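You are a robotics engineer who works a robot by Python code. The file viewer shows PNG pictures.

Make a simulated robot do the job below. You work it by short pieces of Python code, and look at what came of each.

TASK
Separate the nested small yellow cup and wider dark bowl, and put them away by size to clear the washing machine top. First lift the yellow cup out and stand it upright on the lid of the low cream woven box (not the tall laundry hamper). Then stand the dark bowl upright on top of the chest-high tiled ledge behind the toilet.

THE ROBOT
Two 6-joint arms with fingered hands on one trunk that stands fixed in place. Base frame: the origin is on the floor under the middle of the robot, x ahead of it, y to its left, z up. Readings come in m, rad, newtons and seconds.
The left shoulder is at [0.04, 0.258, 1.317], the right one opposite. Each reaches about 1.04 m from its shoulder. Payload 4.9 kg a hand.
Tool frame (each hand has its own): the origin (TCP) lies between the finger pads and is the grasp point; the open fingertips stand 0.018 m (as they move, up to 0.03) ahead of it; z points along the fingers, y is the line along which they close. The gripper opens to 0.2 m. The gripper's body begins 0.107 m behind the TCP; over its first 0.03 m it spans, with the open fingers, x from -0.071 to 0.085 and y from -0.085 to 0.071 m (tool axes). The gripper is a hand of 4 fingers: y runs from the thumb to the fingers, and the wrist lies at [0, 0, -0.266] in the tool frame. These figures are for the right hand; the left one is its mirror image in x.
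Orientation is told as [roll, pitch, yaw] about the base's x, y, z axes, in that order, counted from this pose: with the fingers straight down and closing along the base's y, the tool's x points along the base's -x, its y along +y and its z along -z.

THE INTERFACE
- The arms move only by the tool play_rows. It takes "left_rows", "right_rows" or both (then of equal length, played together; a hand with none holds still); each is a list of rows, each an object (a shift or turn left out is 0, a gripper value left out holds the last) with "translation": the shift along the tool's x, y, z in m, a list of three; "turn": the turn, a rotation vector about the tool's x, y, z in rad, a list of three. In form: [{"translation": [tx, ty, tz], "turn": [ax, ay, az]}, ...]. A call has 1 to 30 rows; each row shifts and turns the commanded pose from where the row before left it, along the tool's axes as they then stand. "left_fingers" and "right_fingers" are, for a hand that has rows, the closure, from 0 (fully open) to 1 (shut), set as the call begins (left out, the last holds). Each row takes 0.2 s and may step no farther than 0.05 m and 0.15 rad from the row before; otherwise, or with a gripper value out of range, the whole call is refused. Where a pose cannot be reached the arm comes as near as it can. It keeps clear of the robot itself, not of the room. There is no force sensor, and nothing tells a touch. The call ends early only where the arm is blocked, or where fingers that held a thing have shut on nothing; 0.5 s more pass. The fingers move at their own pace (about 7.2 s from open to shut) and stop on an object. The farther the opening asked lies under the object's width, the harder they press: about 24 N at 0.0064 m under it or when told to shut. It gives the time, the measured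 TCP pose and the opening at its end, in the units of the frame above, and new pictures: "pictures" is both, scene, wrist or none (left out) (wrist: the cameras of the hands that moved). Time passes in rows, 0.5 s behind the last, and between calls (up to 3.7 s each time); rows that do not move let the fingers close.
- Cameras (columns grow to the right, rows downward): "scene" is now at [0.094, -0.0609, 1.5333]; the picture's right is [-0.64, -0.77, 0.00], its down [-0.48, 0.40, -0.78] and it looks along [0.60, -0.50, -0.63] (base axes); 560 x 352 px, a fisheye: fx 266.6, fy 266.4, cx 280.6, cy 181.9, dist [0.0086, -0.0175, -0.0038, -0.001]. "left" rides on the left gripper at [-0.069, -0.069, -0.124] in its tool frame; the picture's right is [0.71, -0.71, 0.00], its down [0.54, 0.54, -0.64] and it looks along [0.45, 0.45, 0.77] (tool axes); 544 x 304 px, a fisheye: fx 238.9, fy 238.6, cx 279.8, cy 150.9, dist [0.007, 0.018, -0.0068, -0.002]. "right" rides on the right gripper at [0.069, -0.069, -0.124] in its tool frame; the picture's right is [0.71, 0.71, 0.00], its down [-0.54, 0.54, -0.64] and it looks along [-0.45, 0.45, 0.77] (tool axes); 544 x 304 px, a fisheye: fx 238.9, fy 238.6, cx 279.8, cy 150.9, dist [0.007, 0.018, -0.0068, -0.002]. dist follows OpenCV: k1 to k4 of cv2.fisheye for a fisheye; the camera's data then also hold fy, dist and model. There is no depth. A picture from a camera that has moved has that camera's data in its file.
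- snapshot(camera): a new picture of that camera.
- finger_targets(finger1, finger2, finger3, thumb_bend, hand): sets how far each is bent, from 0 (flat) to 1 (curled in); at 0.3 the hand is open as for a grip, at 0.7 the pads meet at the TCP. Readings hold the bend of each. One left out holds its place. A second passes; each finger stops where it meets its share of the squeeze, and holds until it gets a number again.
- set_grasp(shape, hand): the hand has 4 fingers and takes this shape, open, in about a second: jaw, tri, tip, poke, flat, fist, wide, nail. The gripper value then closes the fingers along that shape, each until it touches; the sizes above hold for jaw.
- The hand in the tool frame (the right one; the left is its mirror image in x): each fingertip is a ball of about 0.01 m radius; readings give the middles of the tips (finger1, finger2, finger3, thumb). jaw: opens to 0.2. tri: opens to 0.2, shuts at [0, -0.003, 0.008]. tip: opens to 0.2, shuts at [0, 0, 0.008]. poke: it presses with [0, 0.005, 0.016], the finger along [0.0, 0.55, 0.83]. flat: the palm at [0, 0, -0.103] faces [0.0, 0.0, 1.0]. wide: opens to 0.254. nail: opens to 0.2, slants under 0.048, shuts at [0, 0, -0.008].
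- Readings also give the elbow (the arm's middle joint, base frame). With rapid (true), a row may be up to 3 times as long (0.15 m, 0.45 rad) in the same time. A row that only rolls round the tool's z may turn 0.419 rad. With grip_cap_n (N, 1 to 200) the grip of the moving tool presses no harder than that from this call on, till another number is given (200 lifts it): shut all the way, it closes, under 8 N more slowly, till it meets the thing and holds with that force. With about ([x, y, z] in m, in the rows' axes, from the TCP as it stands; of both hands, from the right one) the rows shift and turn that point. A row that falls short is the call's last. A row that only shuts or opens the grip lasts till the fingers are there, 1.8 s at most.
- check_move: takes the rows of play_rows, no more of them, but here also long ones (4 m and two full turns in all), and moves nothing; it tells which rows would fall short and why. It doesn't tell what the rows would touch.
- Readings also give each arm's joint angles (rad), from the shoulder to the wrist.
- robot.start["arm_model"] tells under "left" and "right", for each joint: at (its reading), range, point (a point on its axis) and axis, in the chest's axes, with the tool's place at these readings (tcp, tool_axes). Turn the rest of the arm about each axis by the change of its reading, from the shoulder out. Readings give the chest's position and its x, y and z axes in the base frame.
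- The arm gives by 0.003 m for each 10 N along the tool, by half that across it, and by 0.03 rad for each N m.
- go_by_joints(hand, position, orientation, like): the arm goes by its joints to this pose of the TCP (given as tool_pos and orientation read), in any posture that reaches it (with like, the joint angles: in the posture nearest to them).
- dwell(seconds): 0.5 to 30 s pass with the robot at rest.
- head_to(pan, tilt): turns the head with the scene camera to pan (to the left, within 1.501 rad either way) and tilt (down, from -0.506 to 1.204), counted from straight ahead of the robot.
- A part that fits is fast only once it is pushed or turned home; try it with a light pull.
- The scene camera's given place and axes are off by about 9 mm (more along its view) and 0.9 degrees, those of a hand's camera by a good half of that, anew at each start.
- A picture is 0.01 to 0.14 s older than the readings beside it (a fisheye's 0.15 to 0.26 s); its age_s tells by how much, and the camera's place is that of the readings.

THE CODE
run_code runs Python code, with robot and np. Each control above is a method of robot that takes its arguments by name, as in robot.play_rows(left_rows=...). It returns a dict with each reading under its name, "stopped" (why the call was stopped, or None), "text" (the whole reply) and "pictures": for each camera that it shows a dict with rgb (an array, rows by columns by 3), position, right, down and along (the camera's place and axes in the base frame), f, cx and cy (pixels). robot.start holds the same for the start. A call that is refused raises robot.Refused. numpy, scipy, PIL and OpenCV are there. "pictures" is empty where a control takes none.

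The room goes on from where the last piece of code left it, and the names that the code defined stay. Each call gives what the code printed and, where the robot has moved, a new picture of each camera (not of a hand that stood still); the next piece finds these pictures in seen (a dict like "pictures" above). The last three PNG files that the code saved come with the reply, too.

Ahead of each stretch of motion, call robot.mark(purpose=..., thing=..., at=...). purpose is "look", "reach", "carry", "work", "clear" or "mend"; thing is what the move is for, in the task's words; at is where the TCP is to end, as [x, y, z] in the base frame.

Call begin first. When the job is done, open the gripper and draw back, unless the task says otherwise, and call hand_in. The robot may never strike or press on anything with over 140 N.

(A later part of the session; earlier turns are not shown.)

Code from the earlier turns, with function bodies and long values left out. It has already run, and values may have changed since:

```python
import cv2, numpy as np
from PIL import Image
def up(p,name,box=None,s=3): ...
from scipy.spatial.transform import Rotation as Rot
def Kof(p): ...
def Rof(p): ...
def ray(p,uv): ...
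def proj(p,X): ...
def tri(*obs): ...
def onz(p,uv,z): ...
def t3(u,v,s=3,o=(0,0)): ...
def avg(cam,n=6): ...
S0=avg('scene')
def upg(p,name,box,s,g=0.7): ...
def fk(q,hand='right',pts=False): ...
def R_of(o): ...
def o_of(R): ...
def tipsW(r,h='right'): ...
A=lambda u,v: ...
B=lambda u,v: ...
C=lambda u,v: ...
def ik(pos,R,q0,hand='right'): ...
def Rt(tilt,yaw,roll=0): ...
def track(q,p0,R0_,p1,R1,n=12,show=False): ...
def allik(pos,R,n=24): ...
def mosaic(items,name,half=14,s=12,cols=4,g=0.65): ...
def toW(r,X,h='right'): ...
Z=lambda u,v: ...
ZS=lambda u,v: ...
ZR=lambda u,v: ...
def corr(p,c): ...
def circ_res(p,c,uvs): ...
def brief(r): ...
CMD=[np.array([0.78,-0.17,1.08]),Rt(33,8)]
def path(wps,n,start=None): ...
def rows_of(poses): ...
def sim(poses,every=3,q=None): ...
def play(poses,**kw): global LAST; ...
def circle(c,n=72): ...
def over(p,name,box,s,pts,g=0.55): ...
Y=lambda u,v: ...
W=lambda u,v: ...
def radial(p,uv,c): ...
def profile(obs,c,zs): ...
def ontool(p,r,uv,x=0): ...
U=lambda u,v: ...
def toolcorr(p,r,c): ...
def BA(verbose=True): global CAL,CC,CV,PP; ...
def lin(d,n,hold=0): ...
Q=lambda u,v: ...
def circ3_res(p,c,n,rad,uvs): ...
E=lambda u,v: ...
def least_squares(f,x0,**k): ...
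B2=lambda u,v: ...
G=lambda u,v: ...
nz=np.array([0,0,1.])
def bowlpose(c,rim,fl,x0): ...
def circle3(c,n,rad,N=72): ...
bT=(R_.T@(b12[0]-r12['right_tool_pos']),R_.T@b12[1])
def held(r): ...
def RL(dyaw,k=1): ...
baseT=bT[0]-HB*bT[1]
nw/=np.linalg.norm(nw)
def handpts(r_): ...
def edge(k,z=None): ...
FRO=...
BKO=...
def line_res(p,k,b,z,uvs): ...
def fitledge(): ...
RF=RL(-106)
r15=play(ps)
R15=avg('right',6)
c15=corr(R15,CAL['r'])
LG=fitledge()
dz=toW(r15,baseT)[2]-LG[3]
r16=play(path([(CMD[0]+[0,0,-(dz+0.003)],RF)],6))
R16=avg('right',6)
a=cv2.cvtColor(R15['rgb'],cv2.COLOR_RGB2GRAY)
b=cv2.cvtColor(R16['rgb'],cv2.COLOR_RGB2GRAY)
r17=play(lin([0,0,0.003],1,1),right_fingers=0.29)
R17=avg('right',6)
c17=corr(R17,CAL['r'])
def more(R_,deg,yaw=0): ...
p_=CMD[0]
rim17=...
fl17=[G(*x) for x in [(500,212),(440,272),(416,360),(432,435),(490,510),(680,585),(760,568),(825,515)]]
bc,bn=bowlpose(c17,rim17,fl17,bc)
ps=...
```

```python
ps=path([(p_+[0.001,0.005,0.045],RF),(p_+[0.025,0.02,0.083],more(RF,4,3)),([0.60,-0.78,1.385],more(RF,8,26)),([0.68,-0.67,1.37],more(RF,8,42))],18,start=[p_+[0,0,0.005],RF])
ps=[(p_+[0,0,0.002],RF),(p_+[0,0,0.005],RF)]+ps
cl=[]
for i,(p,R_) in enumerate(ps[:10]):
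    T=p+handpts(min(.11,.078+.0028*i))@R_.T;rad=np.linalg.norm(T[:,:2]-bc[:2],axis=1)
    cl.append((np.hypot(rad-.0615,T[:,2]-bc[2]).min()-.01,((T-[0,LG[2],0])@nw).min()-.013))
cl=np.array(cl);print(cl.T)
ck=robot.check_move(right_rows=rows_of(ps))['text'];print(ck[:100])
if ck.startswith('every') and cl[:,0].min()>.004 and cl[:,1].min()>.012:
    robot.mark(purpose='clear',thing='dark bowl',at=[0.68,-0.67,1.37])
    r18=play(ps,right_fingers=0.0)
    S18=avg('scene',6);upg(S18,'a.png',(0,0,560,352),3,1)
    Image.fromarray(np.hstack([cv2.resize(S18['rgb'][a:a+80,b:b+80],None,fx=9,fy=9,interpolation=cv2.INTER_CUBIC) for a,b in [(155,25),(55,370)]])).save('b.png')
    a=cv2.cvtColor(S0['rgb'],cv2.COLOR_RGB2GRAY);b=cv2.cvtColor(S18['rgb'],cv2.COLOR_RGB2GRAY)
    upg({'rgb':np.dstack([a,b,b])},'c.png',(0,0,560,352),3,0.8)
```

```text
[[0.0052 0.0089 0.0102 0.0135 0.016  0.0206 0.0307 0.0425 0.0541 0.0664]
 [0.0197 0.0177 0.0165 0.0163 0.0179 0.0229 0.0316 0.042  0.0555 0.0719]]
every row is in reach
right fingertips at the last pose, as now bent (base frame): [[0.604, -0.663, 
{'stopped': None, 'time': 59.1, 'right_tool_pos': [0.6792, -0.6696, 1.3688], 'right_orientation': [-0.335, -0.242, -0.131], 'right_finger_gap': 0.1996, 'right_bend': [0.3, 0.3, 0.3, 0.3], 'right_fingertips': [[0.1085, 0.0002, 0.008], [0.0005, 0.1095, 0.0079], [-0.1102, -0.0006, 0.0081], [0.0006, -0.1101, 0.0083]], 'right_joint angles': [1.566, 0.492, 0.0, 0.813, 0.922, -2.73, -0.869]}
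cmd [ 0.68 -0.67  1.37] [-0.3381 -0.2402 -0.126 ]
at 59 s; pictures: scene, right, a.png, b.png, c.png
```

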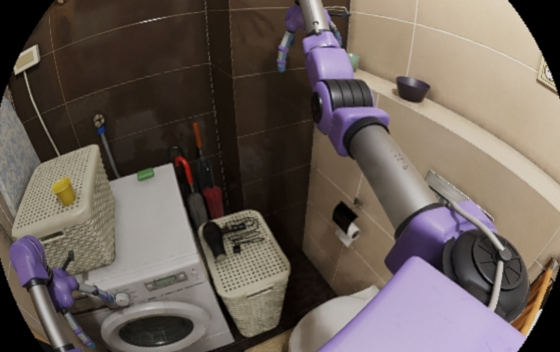

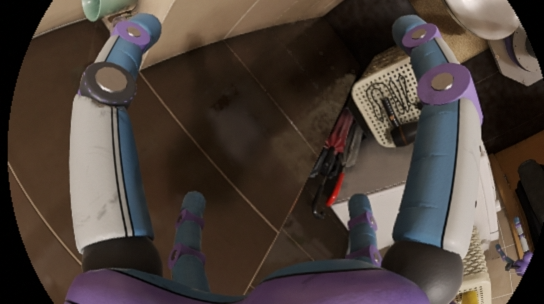

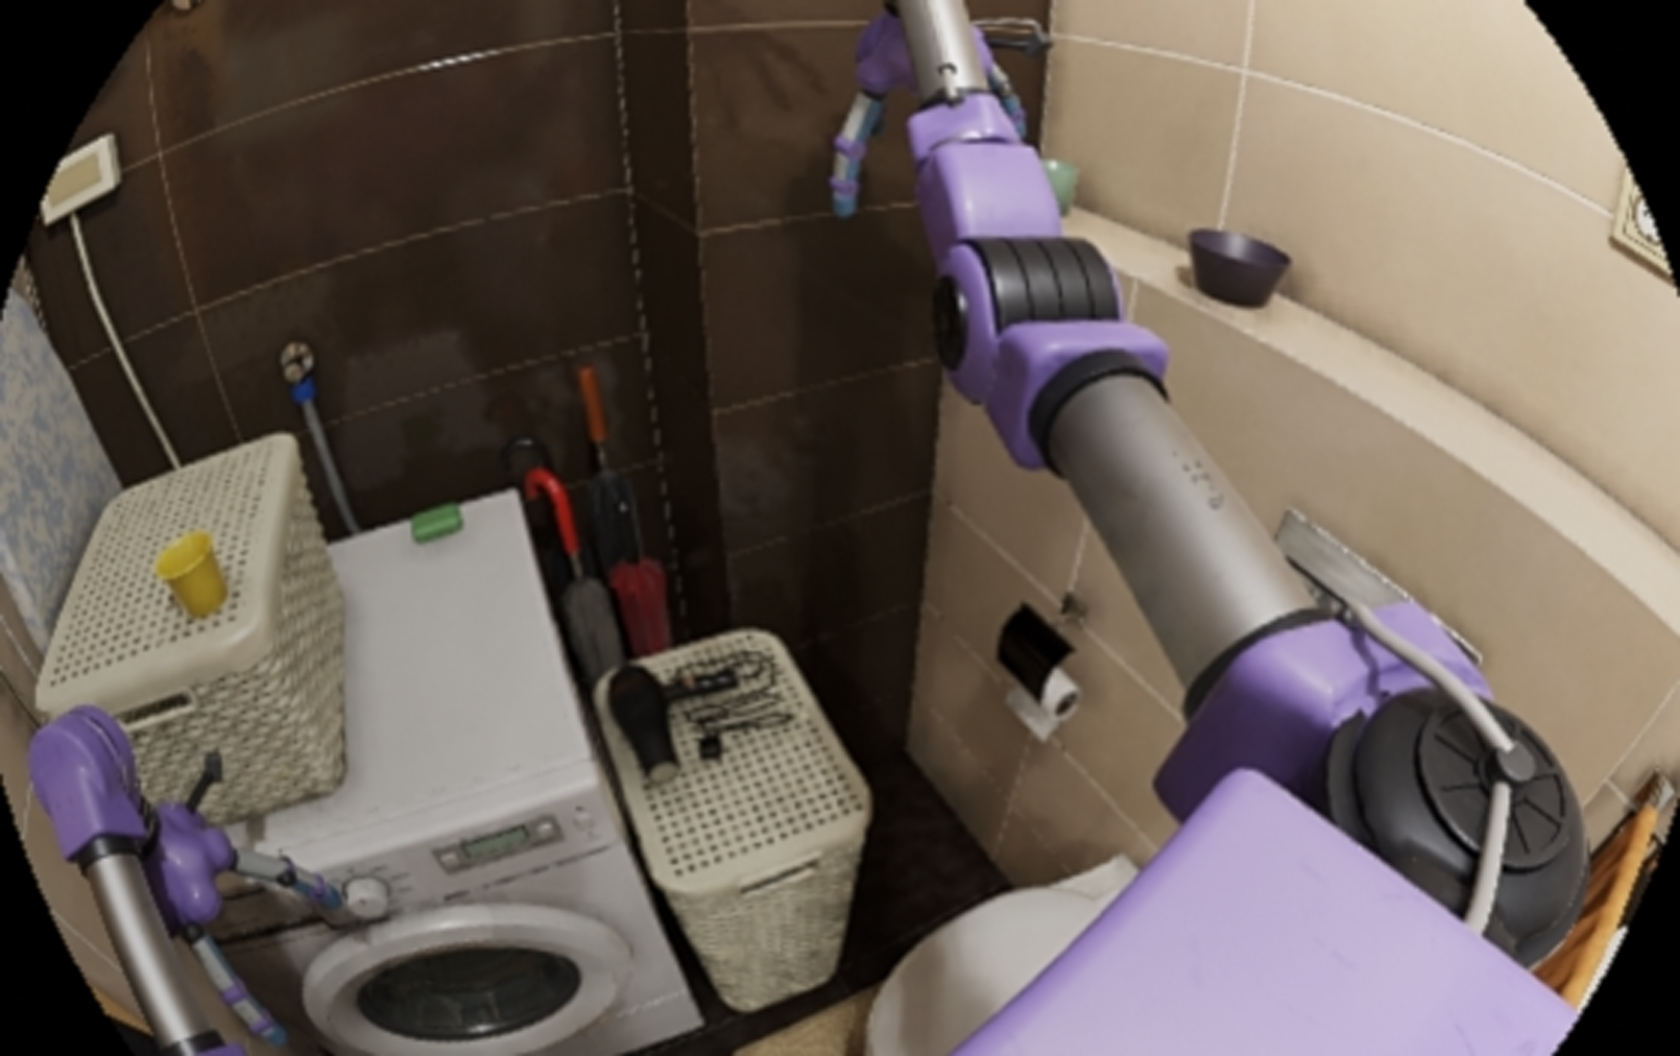

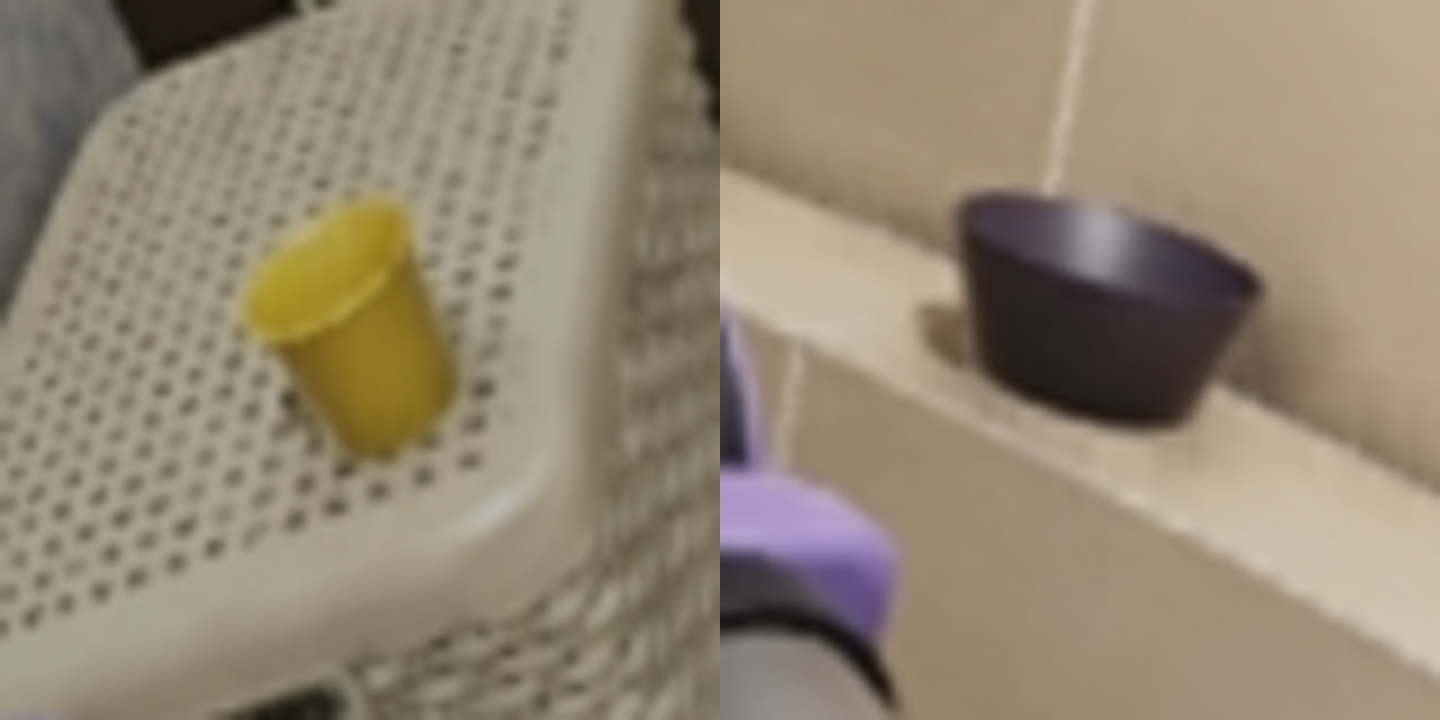

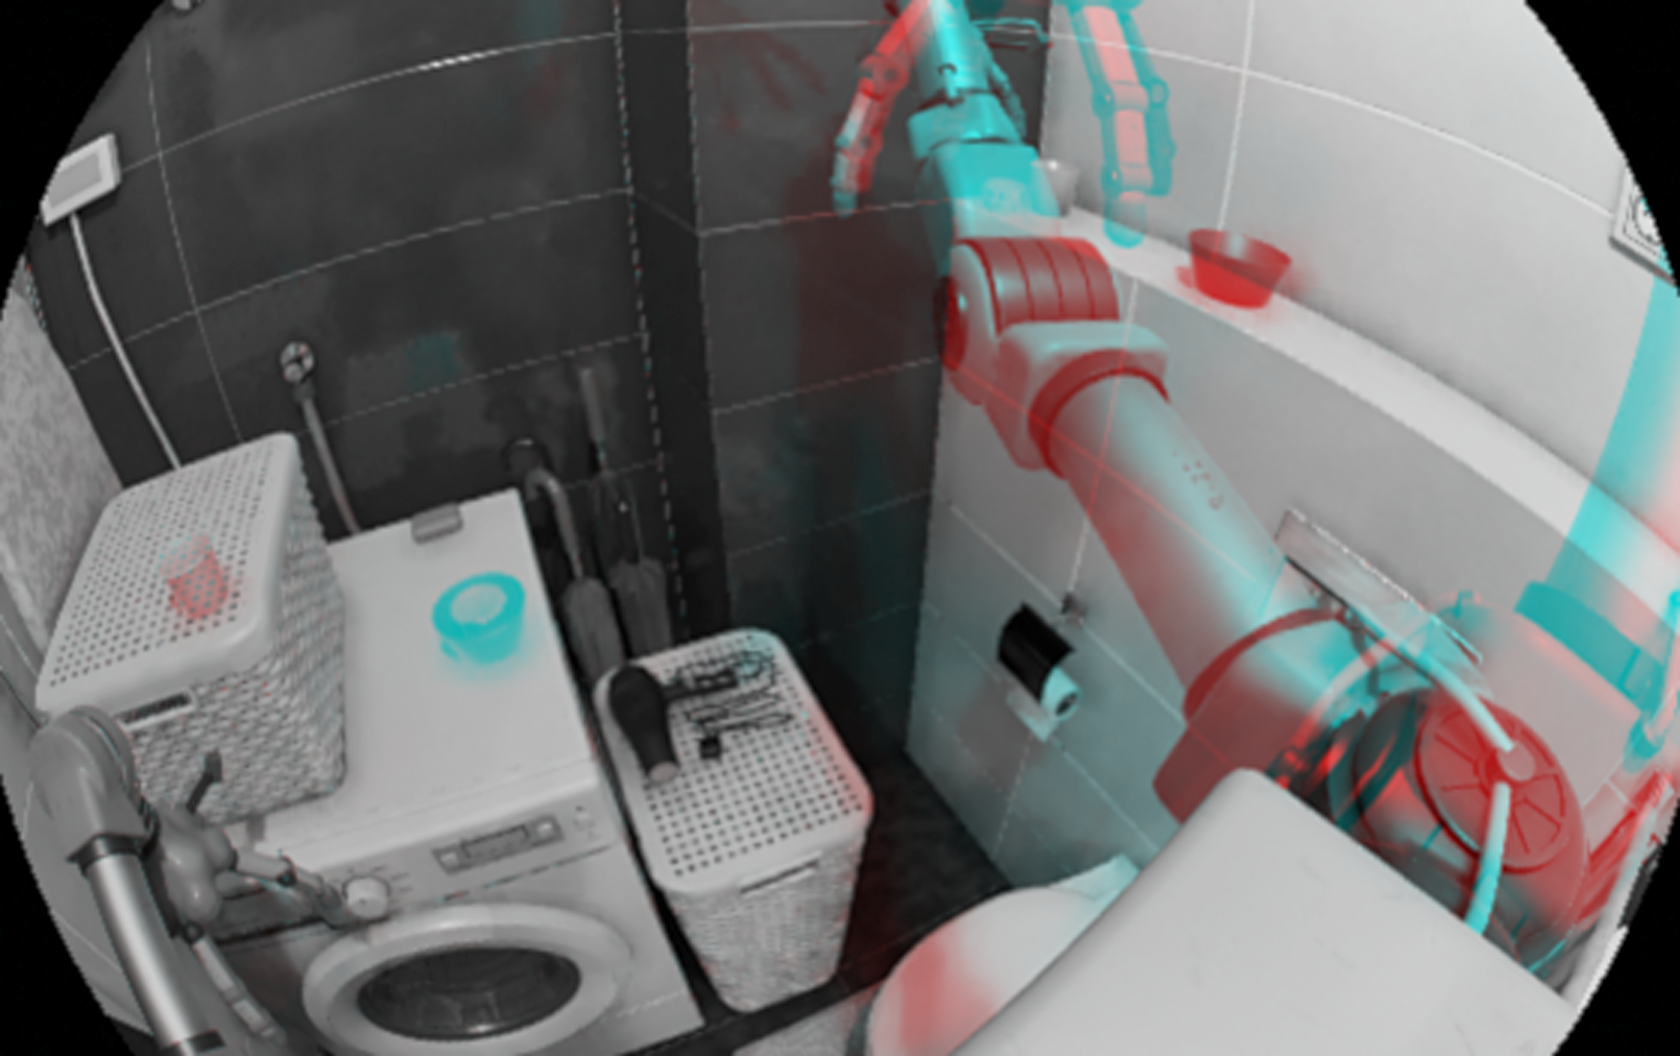

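Request:
hand_in()

```text
Handed in.
```

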